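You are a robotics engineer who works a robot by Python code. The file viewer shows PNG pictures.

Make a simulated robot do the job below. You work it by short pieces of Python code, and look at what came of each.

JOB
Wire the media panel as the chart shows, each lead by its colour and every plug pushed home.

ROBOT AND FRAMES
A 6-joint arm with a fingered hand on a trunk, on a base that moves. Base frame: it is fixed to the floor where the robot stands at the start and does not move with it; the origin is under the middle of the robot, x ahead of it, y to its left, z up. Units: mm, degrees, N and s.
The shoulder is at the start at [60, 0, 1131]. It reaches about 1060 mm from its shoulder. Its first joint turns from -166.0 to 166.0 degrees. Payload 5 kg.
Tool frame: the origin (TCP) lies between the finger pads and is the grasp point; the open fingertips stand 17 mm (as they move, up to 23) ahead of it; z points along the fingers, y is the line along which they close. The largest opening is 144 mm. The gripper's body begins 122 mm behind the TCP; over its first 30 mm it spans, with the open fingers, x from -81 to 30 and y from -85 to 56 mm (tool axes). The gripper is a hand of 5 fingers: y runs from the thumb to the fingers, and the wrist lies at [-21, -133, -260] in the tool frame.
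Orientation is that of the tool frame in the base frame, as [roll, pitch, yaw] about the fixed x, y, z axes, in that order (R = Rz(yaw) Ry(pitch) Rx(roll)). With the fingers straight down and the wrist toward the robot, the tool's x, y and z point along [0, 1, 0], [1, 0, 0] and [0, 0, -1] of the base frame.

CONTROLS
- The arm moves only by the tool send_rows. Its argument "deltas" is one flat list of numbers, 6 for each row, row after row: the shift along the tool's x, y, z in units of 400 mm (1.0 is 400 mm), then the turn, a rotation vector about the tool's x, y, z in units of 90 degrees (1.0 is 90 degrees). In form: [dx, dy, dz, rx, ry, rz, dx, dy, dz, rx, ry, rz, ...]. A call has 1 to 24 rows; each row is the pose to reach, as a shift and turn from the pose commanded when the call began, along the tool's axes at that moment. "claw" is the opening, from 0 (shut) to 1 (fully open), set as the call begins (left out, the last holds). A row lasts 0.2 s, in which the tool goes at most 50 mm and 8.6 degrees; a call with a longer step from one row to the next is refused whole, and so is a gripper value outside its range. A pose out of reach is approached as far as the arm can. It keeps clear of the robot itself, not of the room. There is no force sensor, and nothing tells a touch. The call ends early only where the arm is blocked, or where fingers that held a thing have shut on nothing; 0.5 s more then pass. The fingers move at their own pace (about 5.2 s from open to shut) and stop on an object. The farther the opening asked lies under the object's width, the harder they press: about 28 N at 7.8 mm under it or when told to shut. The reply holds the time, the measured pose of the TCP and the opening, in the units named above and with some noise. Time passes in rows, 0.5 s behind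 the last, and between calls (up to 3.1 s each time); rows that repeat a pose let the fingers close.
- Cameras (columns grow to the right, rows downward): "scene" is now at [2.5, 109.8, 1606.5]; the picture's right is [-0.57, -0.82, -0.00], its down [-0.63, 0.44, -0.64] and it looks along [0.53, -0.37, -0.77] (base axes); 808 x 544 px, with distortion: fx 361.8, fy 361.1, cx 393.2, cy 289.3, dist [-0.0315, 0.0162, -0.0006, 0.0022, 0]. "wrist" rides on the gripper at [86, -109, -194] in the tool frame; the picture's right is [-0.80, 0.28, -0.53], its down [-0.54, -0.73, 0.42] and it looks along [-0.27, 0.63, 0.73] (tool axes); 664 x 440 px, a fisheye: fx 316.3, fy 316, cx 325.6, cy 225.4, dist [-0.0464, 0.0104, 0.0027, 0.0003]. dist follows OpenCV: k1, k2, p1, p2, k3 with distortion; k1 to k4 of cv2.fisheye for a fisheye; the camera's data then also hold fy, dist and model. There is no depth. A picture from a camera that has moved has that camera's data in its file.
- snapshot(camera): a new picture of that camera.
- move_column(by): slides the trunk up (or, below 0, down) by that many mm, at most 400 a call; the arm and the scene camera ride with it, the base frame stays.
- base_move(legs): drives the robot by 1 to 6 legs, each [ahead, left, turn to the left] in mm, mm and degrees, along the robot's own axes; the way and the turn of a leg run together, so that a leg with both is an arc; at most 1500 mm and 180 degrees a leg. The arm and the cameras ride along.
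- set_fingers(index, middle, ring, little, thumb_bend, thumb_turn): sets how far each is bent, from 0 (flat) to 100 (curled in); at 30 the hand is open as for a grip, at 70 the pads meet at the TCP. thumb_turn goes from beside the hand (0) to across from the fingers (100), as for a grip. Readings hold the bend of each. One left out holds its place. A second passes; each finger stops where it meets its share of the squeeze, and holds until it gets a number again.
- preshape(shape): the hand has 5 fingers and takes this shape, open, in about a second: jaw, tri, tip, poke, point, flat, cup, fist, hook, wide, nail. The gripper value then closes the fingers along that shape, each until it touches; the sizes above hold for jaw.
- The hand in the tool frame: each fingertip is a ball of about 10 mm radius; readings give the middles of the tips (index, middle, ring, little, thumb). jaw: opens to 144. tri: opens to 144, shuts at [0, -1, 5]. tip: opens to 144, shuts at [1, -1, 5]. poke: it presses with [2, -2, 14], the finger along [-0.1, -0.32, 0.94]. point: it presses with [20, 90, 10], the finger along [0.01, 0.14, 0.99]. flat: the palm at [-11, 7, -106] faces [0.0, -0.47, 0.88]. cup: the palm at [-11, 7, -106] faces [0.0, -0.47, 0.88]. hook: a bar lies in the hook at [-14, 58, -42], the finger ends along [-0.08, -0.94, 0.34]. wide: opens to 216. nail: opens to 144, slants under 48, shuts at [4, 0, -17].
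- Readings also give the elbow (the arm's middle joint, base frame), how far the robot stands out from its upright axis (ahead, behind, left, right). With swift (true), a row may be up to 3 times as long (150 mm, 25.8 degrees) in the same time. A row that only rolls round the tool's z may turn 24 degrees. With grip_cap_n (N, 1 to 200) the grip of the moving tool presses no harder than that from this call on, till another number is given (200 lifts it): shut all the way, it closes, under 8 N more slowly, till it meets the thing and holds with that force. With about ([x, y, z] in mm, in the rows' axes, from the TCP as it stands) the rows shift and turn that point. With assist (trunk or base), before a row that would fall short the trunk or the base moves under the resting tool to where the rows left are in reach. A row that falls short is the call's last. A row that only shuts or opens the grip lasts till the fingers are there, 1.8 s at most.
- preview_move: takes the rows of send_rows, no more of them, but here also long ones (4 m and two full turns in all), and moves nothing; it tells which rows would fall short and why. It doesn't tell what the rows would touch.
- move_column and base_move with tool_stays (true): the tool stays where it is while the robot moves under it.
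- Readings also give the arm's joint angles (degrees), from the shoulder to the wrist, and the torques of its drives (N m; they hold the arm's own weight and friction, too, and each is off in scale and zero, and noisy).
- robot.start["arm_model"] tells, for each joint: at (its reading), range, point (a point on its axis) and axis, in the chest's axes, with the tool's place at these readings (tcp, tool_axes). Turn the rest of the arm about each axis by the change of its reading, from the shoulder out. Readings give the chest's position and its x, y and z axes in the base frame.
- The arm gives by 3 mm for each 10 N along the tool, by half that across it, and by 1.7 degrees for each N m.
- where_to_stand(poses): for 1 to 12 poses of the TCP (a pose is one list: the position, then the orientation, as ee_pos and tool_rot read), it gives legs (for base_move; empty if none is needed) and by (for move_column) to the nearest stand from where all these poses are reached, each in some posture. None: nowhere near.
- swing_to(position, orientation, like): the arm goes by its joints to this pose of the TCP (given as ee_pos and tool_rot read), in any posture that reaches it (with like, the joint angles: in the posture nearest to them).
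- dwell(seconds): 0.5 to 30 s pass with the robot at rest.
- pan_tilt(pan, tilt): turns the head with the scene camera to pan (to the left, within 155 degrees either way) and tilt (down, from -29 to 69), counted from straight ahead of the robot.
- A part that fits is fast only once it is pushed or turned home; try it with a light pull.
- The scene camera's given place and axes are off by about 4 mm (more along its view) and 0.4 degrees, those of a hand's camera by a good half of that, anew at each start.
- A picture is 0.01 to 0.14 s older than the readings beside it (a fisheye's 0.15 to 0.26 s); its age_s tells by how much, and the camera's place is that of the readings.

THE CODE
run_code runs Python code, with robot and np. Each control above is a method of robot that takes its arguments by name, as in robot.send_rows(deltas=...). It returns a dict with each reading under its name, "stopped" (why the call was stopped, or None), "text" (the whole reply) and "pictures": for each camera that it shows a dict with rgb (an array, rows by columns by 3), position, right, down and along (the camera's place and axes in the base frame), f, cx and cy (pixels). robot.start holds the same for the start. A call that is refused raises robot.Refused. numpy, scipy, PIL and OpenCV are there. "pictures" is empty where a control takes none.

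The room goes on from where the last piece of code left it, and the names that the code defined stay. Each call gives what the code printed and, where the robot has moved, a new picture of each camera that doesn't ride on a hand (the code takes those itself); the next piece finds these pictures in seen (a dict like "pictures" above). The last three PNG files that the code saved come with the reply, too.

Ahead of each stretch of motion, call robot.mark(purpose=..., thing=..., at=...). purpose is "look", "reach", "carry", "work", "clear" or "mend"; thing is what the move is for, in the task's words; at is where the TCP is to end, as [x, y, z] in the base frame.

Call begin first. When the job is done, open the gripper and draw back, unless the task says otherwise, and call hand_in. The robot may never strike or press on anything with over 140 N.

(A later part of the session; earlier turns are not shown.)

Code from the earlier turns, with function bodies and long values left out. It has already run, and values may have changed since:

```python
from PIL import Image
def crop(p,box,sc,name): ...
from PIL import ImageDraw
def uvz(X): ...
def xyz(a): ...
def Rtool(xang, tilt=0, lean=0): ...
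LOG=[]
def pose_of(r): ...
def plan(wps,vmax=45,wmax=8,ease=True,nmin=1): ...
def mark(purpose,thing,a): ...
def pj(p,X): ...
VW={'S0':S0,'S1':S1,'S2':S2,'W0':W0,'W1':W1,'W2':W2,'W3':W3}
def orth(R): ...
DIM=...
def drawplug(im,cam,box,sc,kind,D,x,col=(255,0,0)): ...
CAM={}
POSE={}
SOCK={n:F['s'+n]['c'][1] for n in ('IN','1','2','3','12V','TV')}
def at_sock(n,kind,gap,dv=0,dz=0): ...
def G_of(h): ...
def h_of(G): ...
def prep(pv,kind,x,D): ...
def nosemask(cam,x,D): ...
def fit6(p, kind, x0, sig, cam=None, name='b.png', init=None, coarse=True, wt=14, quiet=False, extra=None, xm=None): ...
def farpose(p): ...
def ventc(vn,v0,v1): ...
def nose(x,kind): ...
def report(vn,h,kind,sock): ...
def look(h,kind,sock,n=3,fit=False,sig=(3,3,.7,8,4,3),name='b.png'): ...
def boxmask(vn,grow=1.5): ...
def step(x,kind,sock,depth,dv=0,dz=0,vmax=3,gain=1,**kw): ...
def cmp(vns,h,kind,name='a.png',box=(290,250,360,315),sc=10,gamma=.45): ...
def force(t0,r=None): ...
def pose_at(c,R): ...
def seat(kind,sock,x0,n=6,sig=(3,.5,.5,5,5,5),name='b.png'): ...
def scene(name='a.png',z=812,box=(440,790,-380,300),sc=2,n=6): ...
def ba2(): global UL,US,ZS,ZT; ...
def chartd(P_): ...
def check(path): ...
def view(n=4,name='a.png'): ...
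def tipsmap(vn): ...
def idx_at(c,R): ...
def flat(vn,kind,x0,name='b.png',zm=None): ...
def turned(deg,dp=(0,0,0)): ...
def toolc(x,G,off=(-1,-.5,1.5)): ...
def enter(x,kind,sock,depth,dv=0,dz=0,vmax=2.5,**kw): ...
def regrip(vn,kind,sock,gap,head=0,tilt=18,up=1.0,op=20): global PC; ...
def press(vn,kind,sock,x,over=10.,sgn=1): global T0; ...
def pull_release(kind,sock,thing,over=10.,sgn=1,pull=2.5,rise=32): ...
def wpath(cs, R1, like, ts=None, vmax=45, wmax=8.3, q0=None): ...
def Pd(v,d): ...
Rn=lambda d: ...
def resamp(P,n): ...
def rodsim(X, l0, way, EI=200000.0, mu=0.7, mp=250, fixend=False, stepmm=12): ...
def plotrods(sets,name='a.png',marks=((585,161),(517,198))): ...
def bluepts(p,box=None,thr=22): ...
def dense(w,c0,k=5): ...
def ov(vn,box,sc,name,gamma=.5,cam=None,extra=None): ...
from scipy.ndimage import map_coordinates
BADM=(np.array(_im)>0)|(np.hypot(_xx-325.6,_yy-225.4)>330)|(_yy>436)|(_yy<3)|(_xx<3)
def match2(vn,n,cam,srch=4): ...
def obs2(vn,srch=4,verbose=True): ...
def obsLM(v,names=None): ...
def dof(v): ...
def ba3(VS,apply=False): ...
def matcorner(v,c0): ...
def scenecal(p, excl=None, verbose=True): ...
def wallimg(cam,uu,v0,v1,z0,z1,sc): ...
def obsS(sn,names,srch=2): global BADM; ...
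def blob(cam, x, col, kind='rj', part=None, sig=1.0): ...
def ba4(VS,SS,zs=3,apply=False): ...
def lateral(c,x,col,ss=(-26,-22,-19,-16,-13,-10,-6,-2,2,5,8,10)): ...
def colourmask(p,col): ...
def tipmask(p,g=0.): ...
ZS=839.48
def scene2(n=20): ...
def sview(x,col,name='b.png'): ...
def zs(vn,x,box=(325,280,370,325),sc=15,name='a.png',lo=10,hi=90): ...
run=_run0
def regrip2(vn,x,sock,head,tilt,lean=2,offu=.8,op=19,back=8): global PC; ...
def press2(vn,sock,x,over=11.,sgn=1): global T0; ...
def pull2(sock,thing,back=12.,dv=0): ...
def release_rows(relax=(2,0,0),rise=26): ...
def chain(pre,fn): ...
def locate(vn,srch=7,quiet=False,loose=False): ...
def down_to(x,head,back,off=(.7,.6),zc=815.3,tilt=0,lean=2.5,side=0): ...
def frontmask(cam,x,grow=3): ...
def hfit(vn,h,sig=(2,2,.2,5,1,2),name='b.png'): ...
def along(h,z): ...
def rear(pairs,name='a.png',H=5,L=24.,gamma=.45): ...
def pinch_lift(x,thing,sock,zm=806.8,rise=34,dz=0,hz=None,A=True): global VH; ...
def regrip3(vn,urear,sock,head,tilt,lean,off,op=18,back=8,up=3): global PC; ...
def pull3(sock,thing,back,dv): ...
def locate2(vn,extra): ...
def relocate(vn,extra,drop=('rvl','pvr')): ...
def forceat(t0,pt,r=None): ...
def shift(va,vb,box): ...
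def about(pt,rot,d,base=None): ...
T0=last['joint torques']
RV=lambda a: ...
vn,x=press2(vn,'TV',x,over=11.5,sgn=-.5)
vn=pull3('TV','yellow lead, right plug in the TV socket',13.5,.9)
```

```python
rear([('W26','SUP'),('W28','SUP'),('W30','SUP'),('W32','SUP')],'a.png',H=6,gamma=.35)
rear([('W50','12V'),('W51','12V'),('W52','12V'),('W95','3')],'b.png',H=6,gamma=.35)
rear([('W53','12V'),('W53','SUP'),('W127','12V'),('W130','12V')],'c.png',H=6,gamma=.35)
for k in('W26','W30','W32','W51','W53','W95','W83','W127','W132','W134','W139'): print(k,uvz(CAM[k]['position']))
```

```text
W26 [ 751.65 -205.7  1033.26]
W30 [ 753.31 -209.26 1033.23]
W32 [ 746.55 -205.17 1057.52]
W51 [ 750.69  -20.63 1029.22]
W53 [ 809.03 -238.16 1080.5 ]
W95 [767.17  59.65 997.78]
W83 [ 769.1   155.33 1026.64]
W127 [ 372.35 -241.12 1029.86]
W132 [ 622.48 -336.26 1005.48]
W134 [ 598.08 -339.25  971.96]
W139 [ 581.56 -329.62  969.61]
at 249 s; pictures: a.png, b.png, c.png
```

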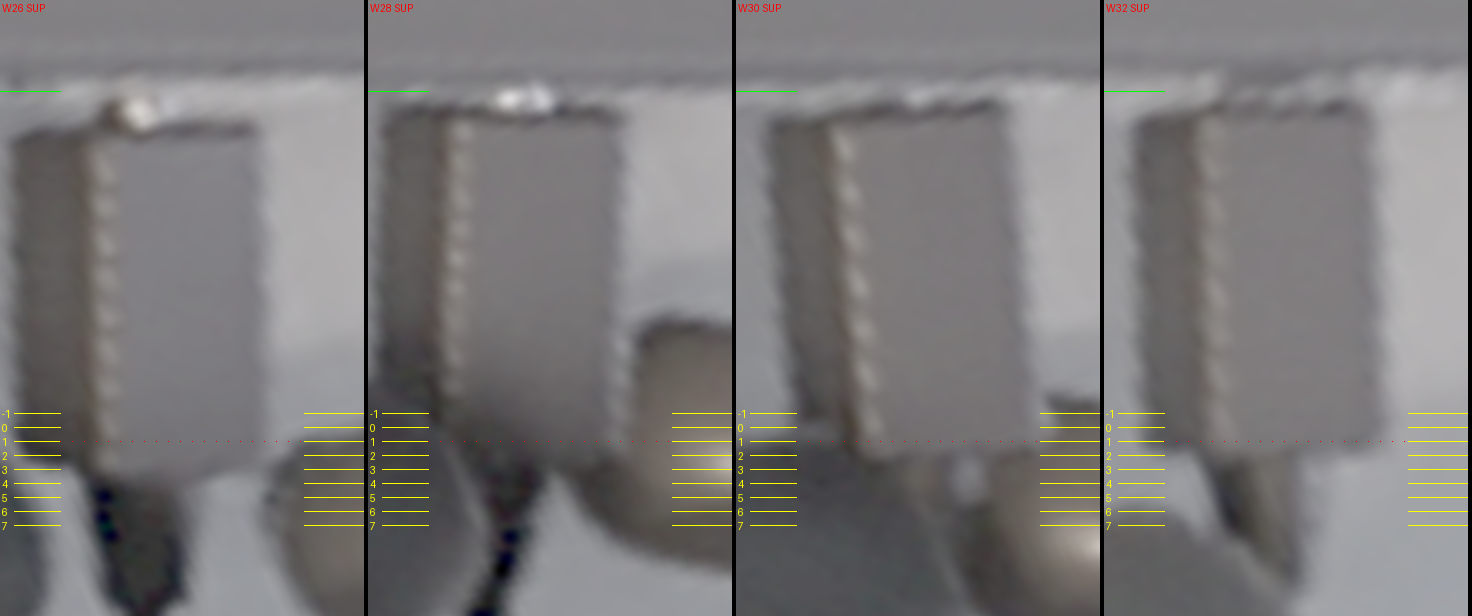

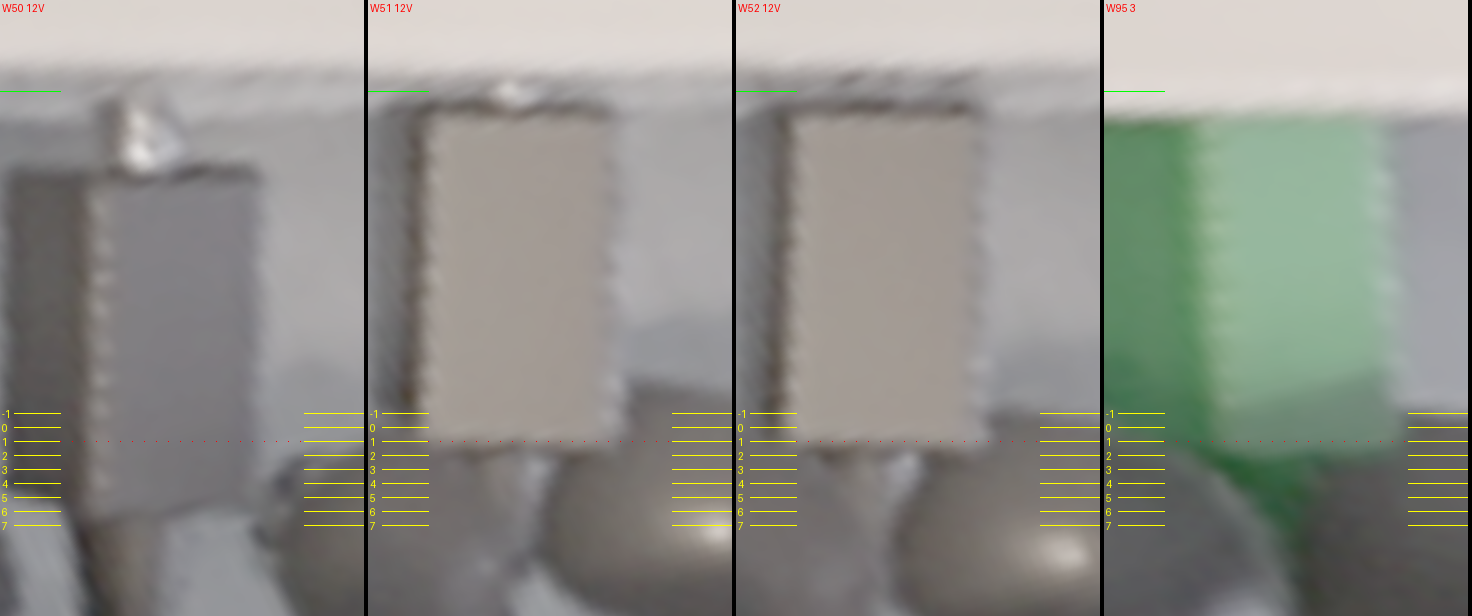

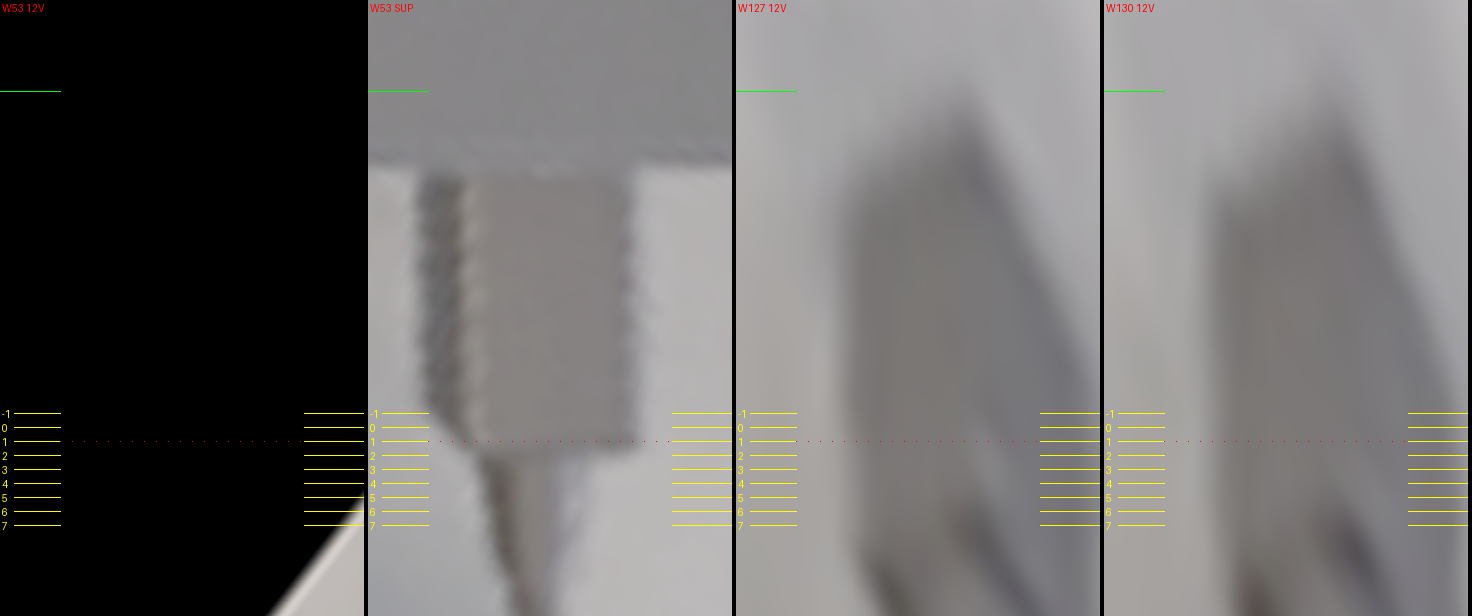

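```python
def edge(v,u0,z0,vs,axis,rng=2.5):
    # returns the ray (camera u,z and point u,z) through the strongest edge
    cam=CAM[v];g=VW[v]['rgb'].astype(float).mean(2);t=np.arange(-rng,rng+.01,.05);pr=0
    for vv in vs:
        P=np.c_[np.full(t.size,u0)+t*(axis==0),np.full(t.size,vv),np.full(t.size,z0)+t*(axis==2)];uv=pj(cam,xyz(P));pr=pr+map_coordinates(g,[uv[:,1],uv[:,0]],order=3)
    d=abs(np.gradient(pr));w=np.maximum(d-.5*d.max(),0);return (w*t).sum()/w.sum()
v0=SOCK['SUP'];R_=[]
for v in('W131','W132','W133','W134','W136','W138','W139'):
    c=uvz(CAM[v]['position']);top=10+edge(v,759,ZS+10,v0+np.arange(2,9),2);bot=-10+edge(v,759,ZS-10,v0+np.array([-8.5,-8,-7.5]) if v!='W131' else v0+np.array([8.5,9]),2)
    fr=758+edge(v,758,ZS+6,v0+np.arange(-3,4),0);sl=(758-c[0])/(c[2]-ZS-6);print(v,'slope %.2f top %.2f bot %.2f mid %.2f front %.2f'%(sl,top,bot,(top+bot)/2,fr),' front rel frame %.2f'%(fr-sl*(top+bot)/2));R_.append((sl,fr-sl*(top+bot)/2))
R_=np.array(R_[1:]);print(np.polyfit(R_[:,0],R_[:,1],1))
for v in VW:
    if v in CAM and v.startswith('W') and v[1:].isdigit() and int(v[1:])>52:
        o=[]
        for s in('SUP','12V'):
            q=pj(CAM[v],xyz([[746,SOCK[s],ZS]]))[0].astype(int)
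            if 10<q[0]<654 and 10<q[1]<430 and not BADM[q[1],q[0]]: o.append((s,q.tolist()))
        if o: print(v,o,uvz(CAM[v]['position']).round(0))
crop(VW['W139'],(270,385,360,440),14,'a.png')
```

```text
W131 slope 0.90 top 10.72 bot -8.45 mid 1.13 front 757.98  front rel frame 756.96
W132 slope 0.85 top 10.77 bot -9.86 mid 0.45 front 757.84  front rel frame 757.45
W133 slope 0.82 top 11.04 bot -9.44 mid 0.80 front 758.36  front rel frame 757.70
W134 slope 1.26 top 10.56 bot -9.99 mid 0.29 front 757.81  front rel frame 757.45
W136 slope 1.44 top 10.68 bot -9.77 mid 0.46 front 757.84  front rel frame 757.18
W138 slope 1.41 top 10.72 bot -9.96 mid 0.38 front 757.73  front rel frame 757.20
W139 slope 1.42 top 10.69 bot -9.89 mid 0.40 front 757.76  front rel frame 757.19
[ -0.64 758.12]
W53 [('SUP', [182, 271])] [ 809. -238. 1080.]
W54 [('SUP', [182, 271])] [ 809. -238. 1081.]
W72 [('SUP', [90, 77]), ('12V', [123, 267])] [ 763.  -70. 1026.]
W73 [('SUP', [61, 62]), ('12V', [129, 285])] [766. -94. 988.]
W74 [('SUP', [62, 61]), ('12V', [130, 284])] [766. -94. 987.]
W75 [('SUP', [61, 93]), ('12V', [128, 300])] [ 766.  -93. 1020.]
W76 [('SUP', [362, 81]), ('12V', [339, 134])] [ 798.  159. 1011.]
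W77 [('SUP', [369, 87]), ('12V', [350, 143])] [ 812.  160. 1015.]
W78 [('SUP', [372, 90]), ('12V', [354, 147])] [ 818.  158. 1015.]
W79 [('SUP', [375, 91]), ('12V', [359, 148])] [ 823.  158. 1014.]
W80 [('SUP', [373, 84]), ('12V', [350, 140])] [ 765.  156. 1028.]
W81 [('SUP', [375, 84]), ('12V', [353, 141])] [ 773.  155. 1025.]
W82 [('SUP', [376, 85]), ('12V', [353, 141])] [ 770.  156. 1027.]
W83 [('SUP', [375, 85]), ('12V', [353, 141])] [ 769.  155. 1027.]
W88 [('SUP', [341, 114]), ('12V', [302, 218])] [ 800.   27. 1016.]
W89 [('SUP', [349, 120]), ('12V', [314, 229])] [ 812.   22. 1014.]
W90 [('SUP', [352, 124]), ('12V', [320, 234])] [ 818.   23. 1016.]
W91 [('SUP', [356, 125]), ('12V', [326, 236])] [ 822.   24. 1015.]
W92 [('SUP', [344, 150]), ('12V', [311, 233])] [765.  62. 998.]
W93 [('SUP', [343, 149]), ('12V', [313, 234])] [769.  58. 996.]
W94 [('SUP', [344, 150]), ('12V', [315, 235])] [771.  59. 996.]
W95 [('SUP', [345, 150]), ('12V', [313, 234])] [767.  60. 998.]
W127 [('12V', [329, 94])] [ 372. -241. 1030.]
W128 [('12V', [346, 57])] [ 369. -228.  975.]
W129 [('12V', [346, 57])] [ 369. -228.  974.]
W130 [('12V', [329, 71])] [ 368. -226. 1006.]
W131 [('SUP', [312, 424])] [ 617. -335. 1002.]
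W132 [('SUP', [304, 419])] [ 622. -336. 1005.]
W133 [('SUP', [299, 417])] [ 628. -337. 1003.]
W134 [('SUP', [285, 410])] [ 598. -339.  972.]
W135 [('SUP', [310, 418])] [ 581. -333.  968.]
W136 [('SUP', [310, 418])] [ 581. -333.  968.]
W137 [('SUP', [305, 418])] [ 585. -330.  969.]
W138 [('SUP', [305, 418])] [ 585. -330.  969.]
W139 [('SUP', [306, 419])] [ 582. -330.  970.]
at 249 s; pictures: a.png
```

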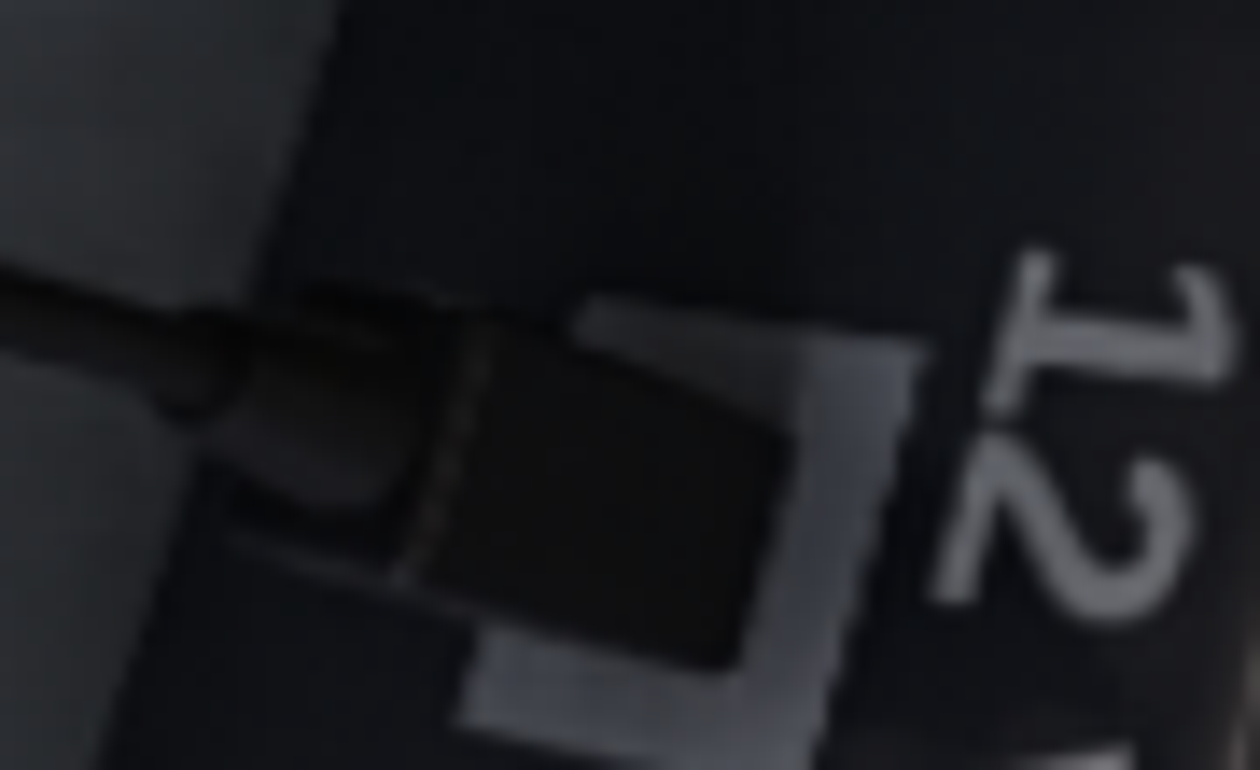

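```python
rear([('W32','SUP'),('W72','SUP'),('W72','12V'),('W95','12V')],'a.png',H=6,gamma=.35)
c=scene2();crop(c,(40,280,300,450),5,'b.png')
```

```text
at 249 s; pictures: a.png, b.png
```

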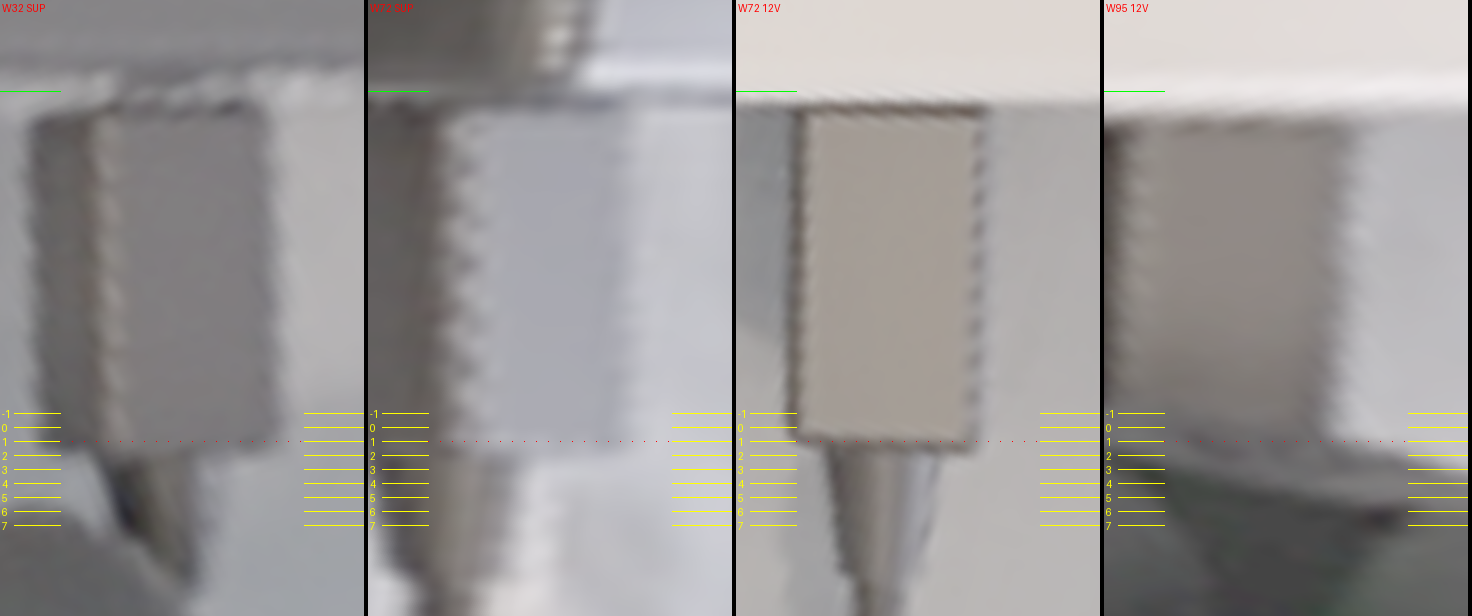

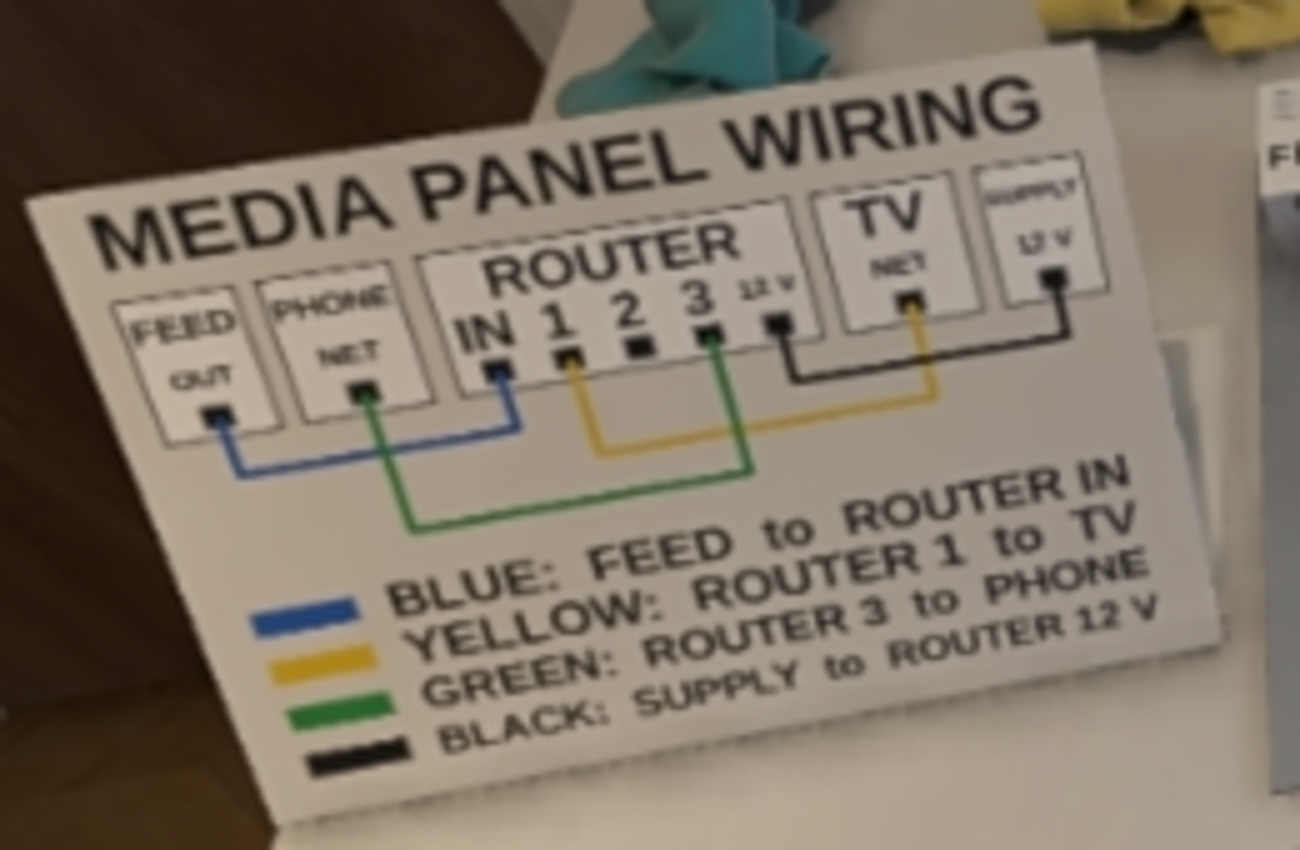

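```python
PC=np.array([3.6,-.5,-17.2])
pre=release_rows((2.5,0,0));end=pose_at((590,-300,970),Rtool(160,-15,2))
path=pre+chain(pre,lambda:plan([pose_at((680,-240,915),Rtool(174,-20,2)),end],vmax=25));assert check(path)<1
mark('clear','yellow lead, right plug in the TV socket',end[0]);run(path,claw=1,hold=2)
vn=view(14,'a.png');c=scene2();crop(c,(280,255,540,420),5,'b.png')
im=Image.fromarray((255*(VW[vn]['rgb']/255.)**.5).astype(np.uint8));ims=[]
for s in('FEED','PHONE','IN','1','3','12V','TV','SUP'):
    kd='k' if s in('12V','SUP') else 'rj';xs=at_sock(s,kd,.8-DIM[kd]['nl']);q=pj(CAM[vn],xyz([xs[:3]]))[0].astype(int);box=(q[0]-18,q[1]-18,q[0]+18,q[1]+18);t_=im.crop(box).resize((360,360),Image.BICUBIC);drawplug(t_,CAM[vn],np.array(box),10,kd,DIM[kd],xs);ImageDraw.Draw(t_).text((3,3),s,fill='red');ims.append(np.array(t_))
Image.fromarray(np.vstack([np.hstack(ims[:4]),np.hstack(ims[4:])])).save('c.png')
```

```text
rows 14 end q [  47.   27.    0.  101. -112.  -80.   57.] err 0.0 max dq 3.2 min |q6| 76 chart clearance arm/cam/hand [533. 588. 435.]
t 252.8 uvz [ 598.2 -299.2  953.4] err [ 0.4  2.5 -0.9] rot err [ 0.2  -0.09 -0.  ] grip 140.0 tips [-0.1, 78.2, 4.1] [0.7, -83.5, 2.9]
   q [46.1, 27.0, 0.0, 101.2, -112.0, -79.2, 57.3] tq [-0.98, -28.3, 0.53, -15.13, 1.69, -0.28, -0.01]
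W140 cam-implied TCP - cmd [-0.6  3.6 -2.4] rot [0.11 0.03 0.23]
W140  map pos [ 597.89 -298.21  952.37] -cmd [ 0.08  3.52 -1.97] -read [-0.29  1.01 -1.03 -0.15  0.01  0.57] sd [1.44 0.72 1.28] n 12 med 0.07 ['T']
at 253 s; pictures: scene, a.png, b.png, c.png
```

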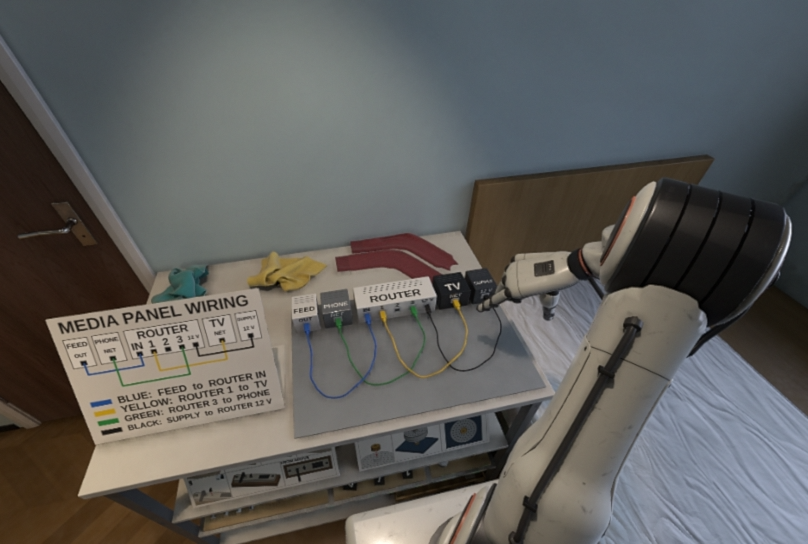

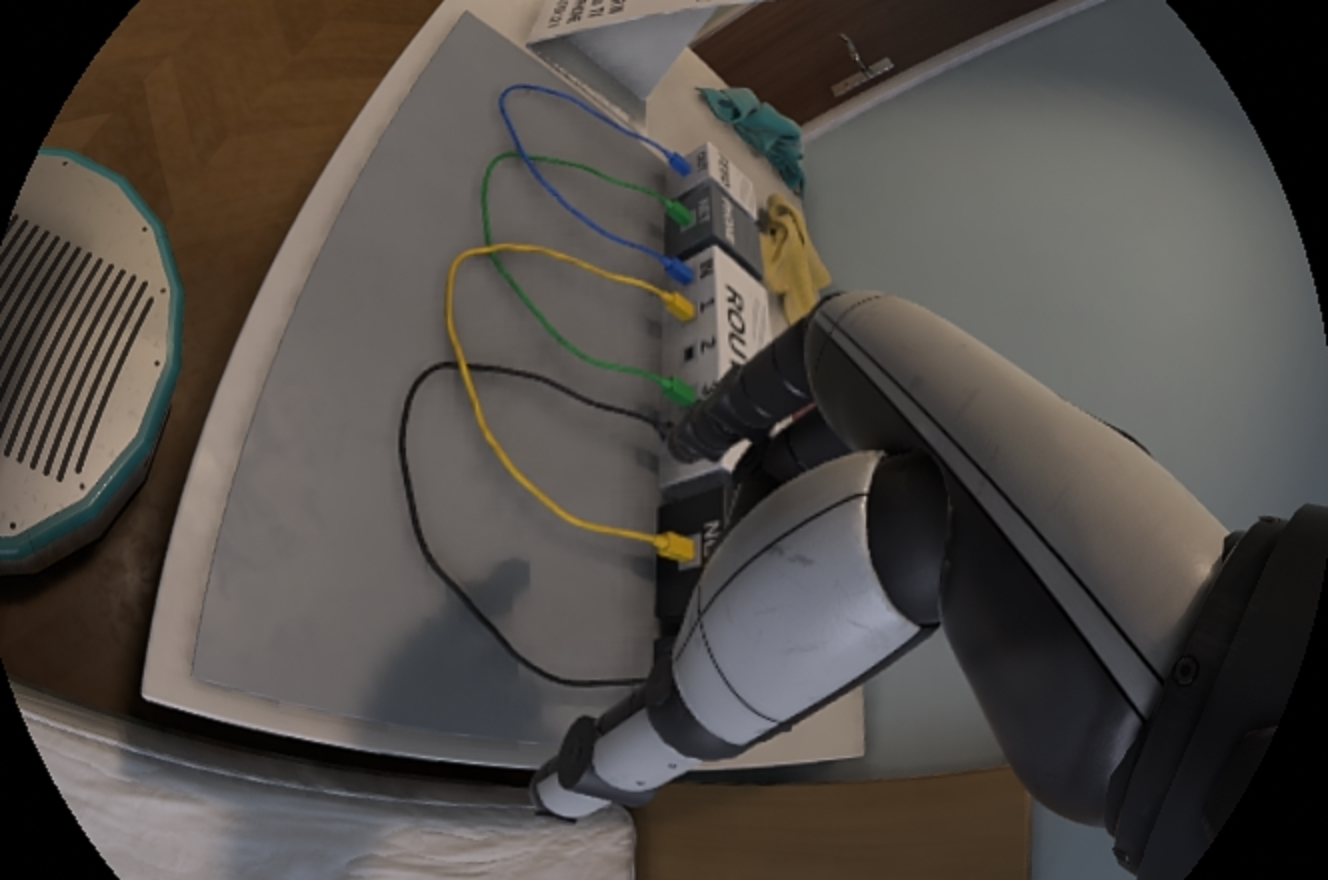

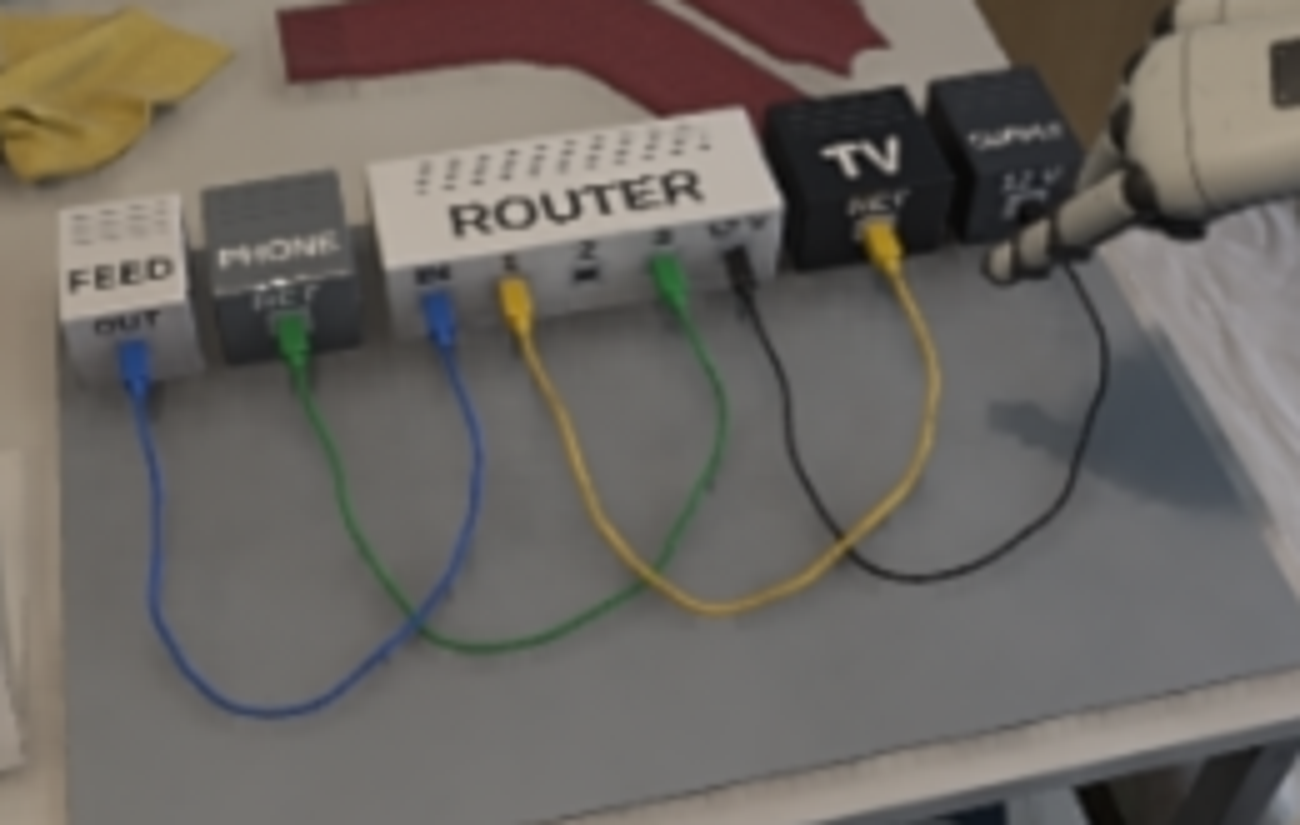

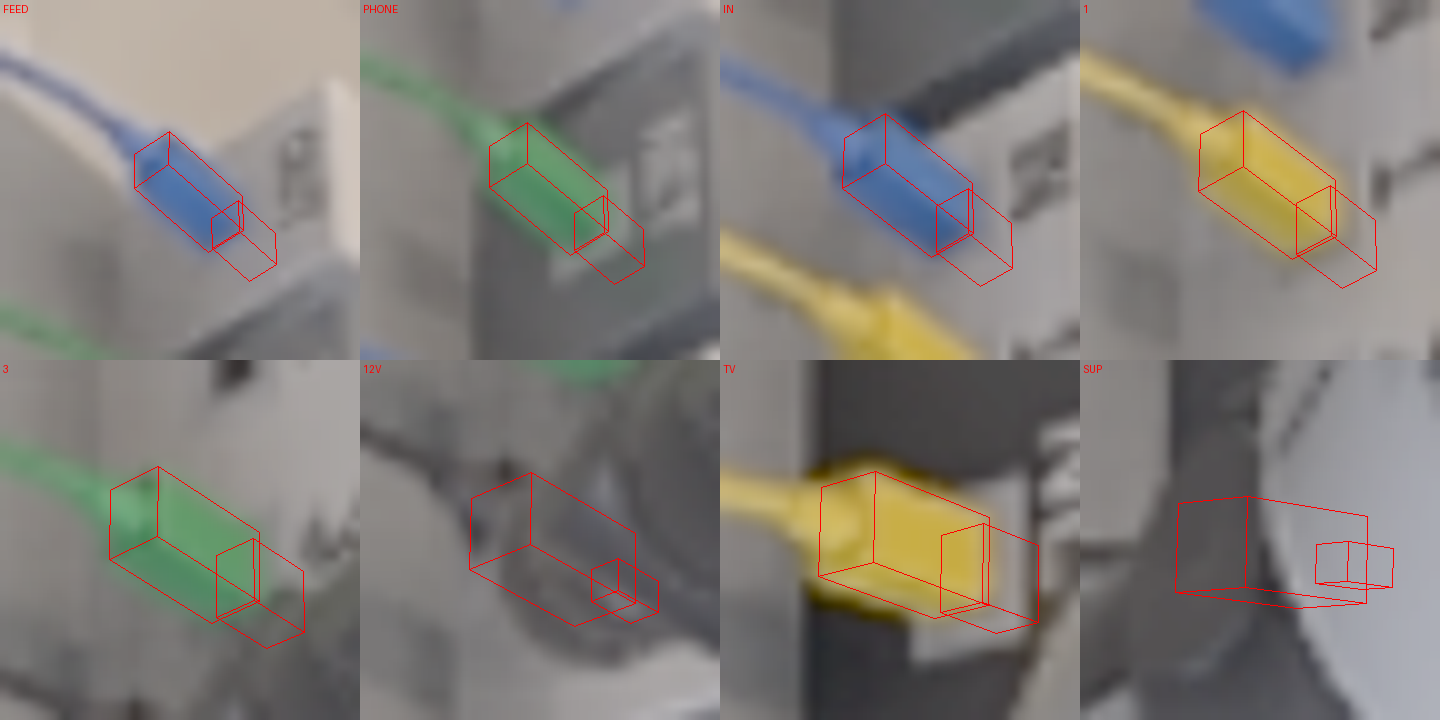

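Request:
hand_in()

```text
Handed in.
```

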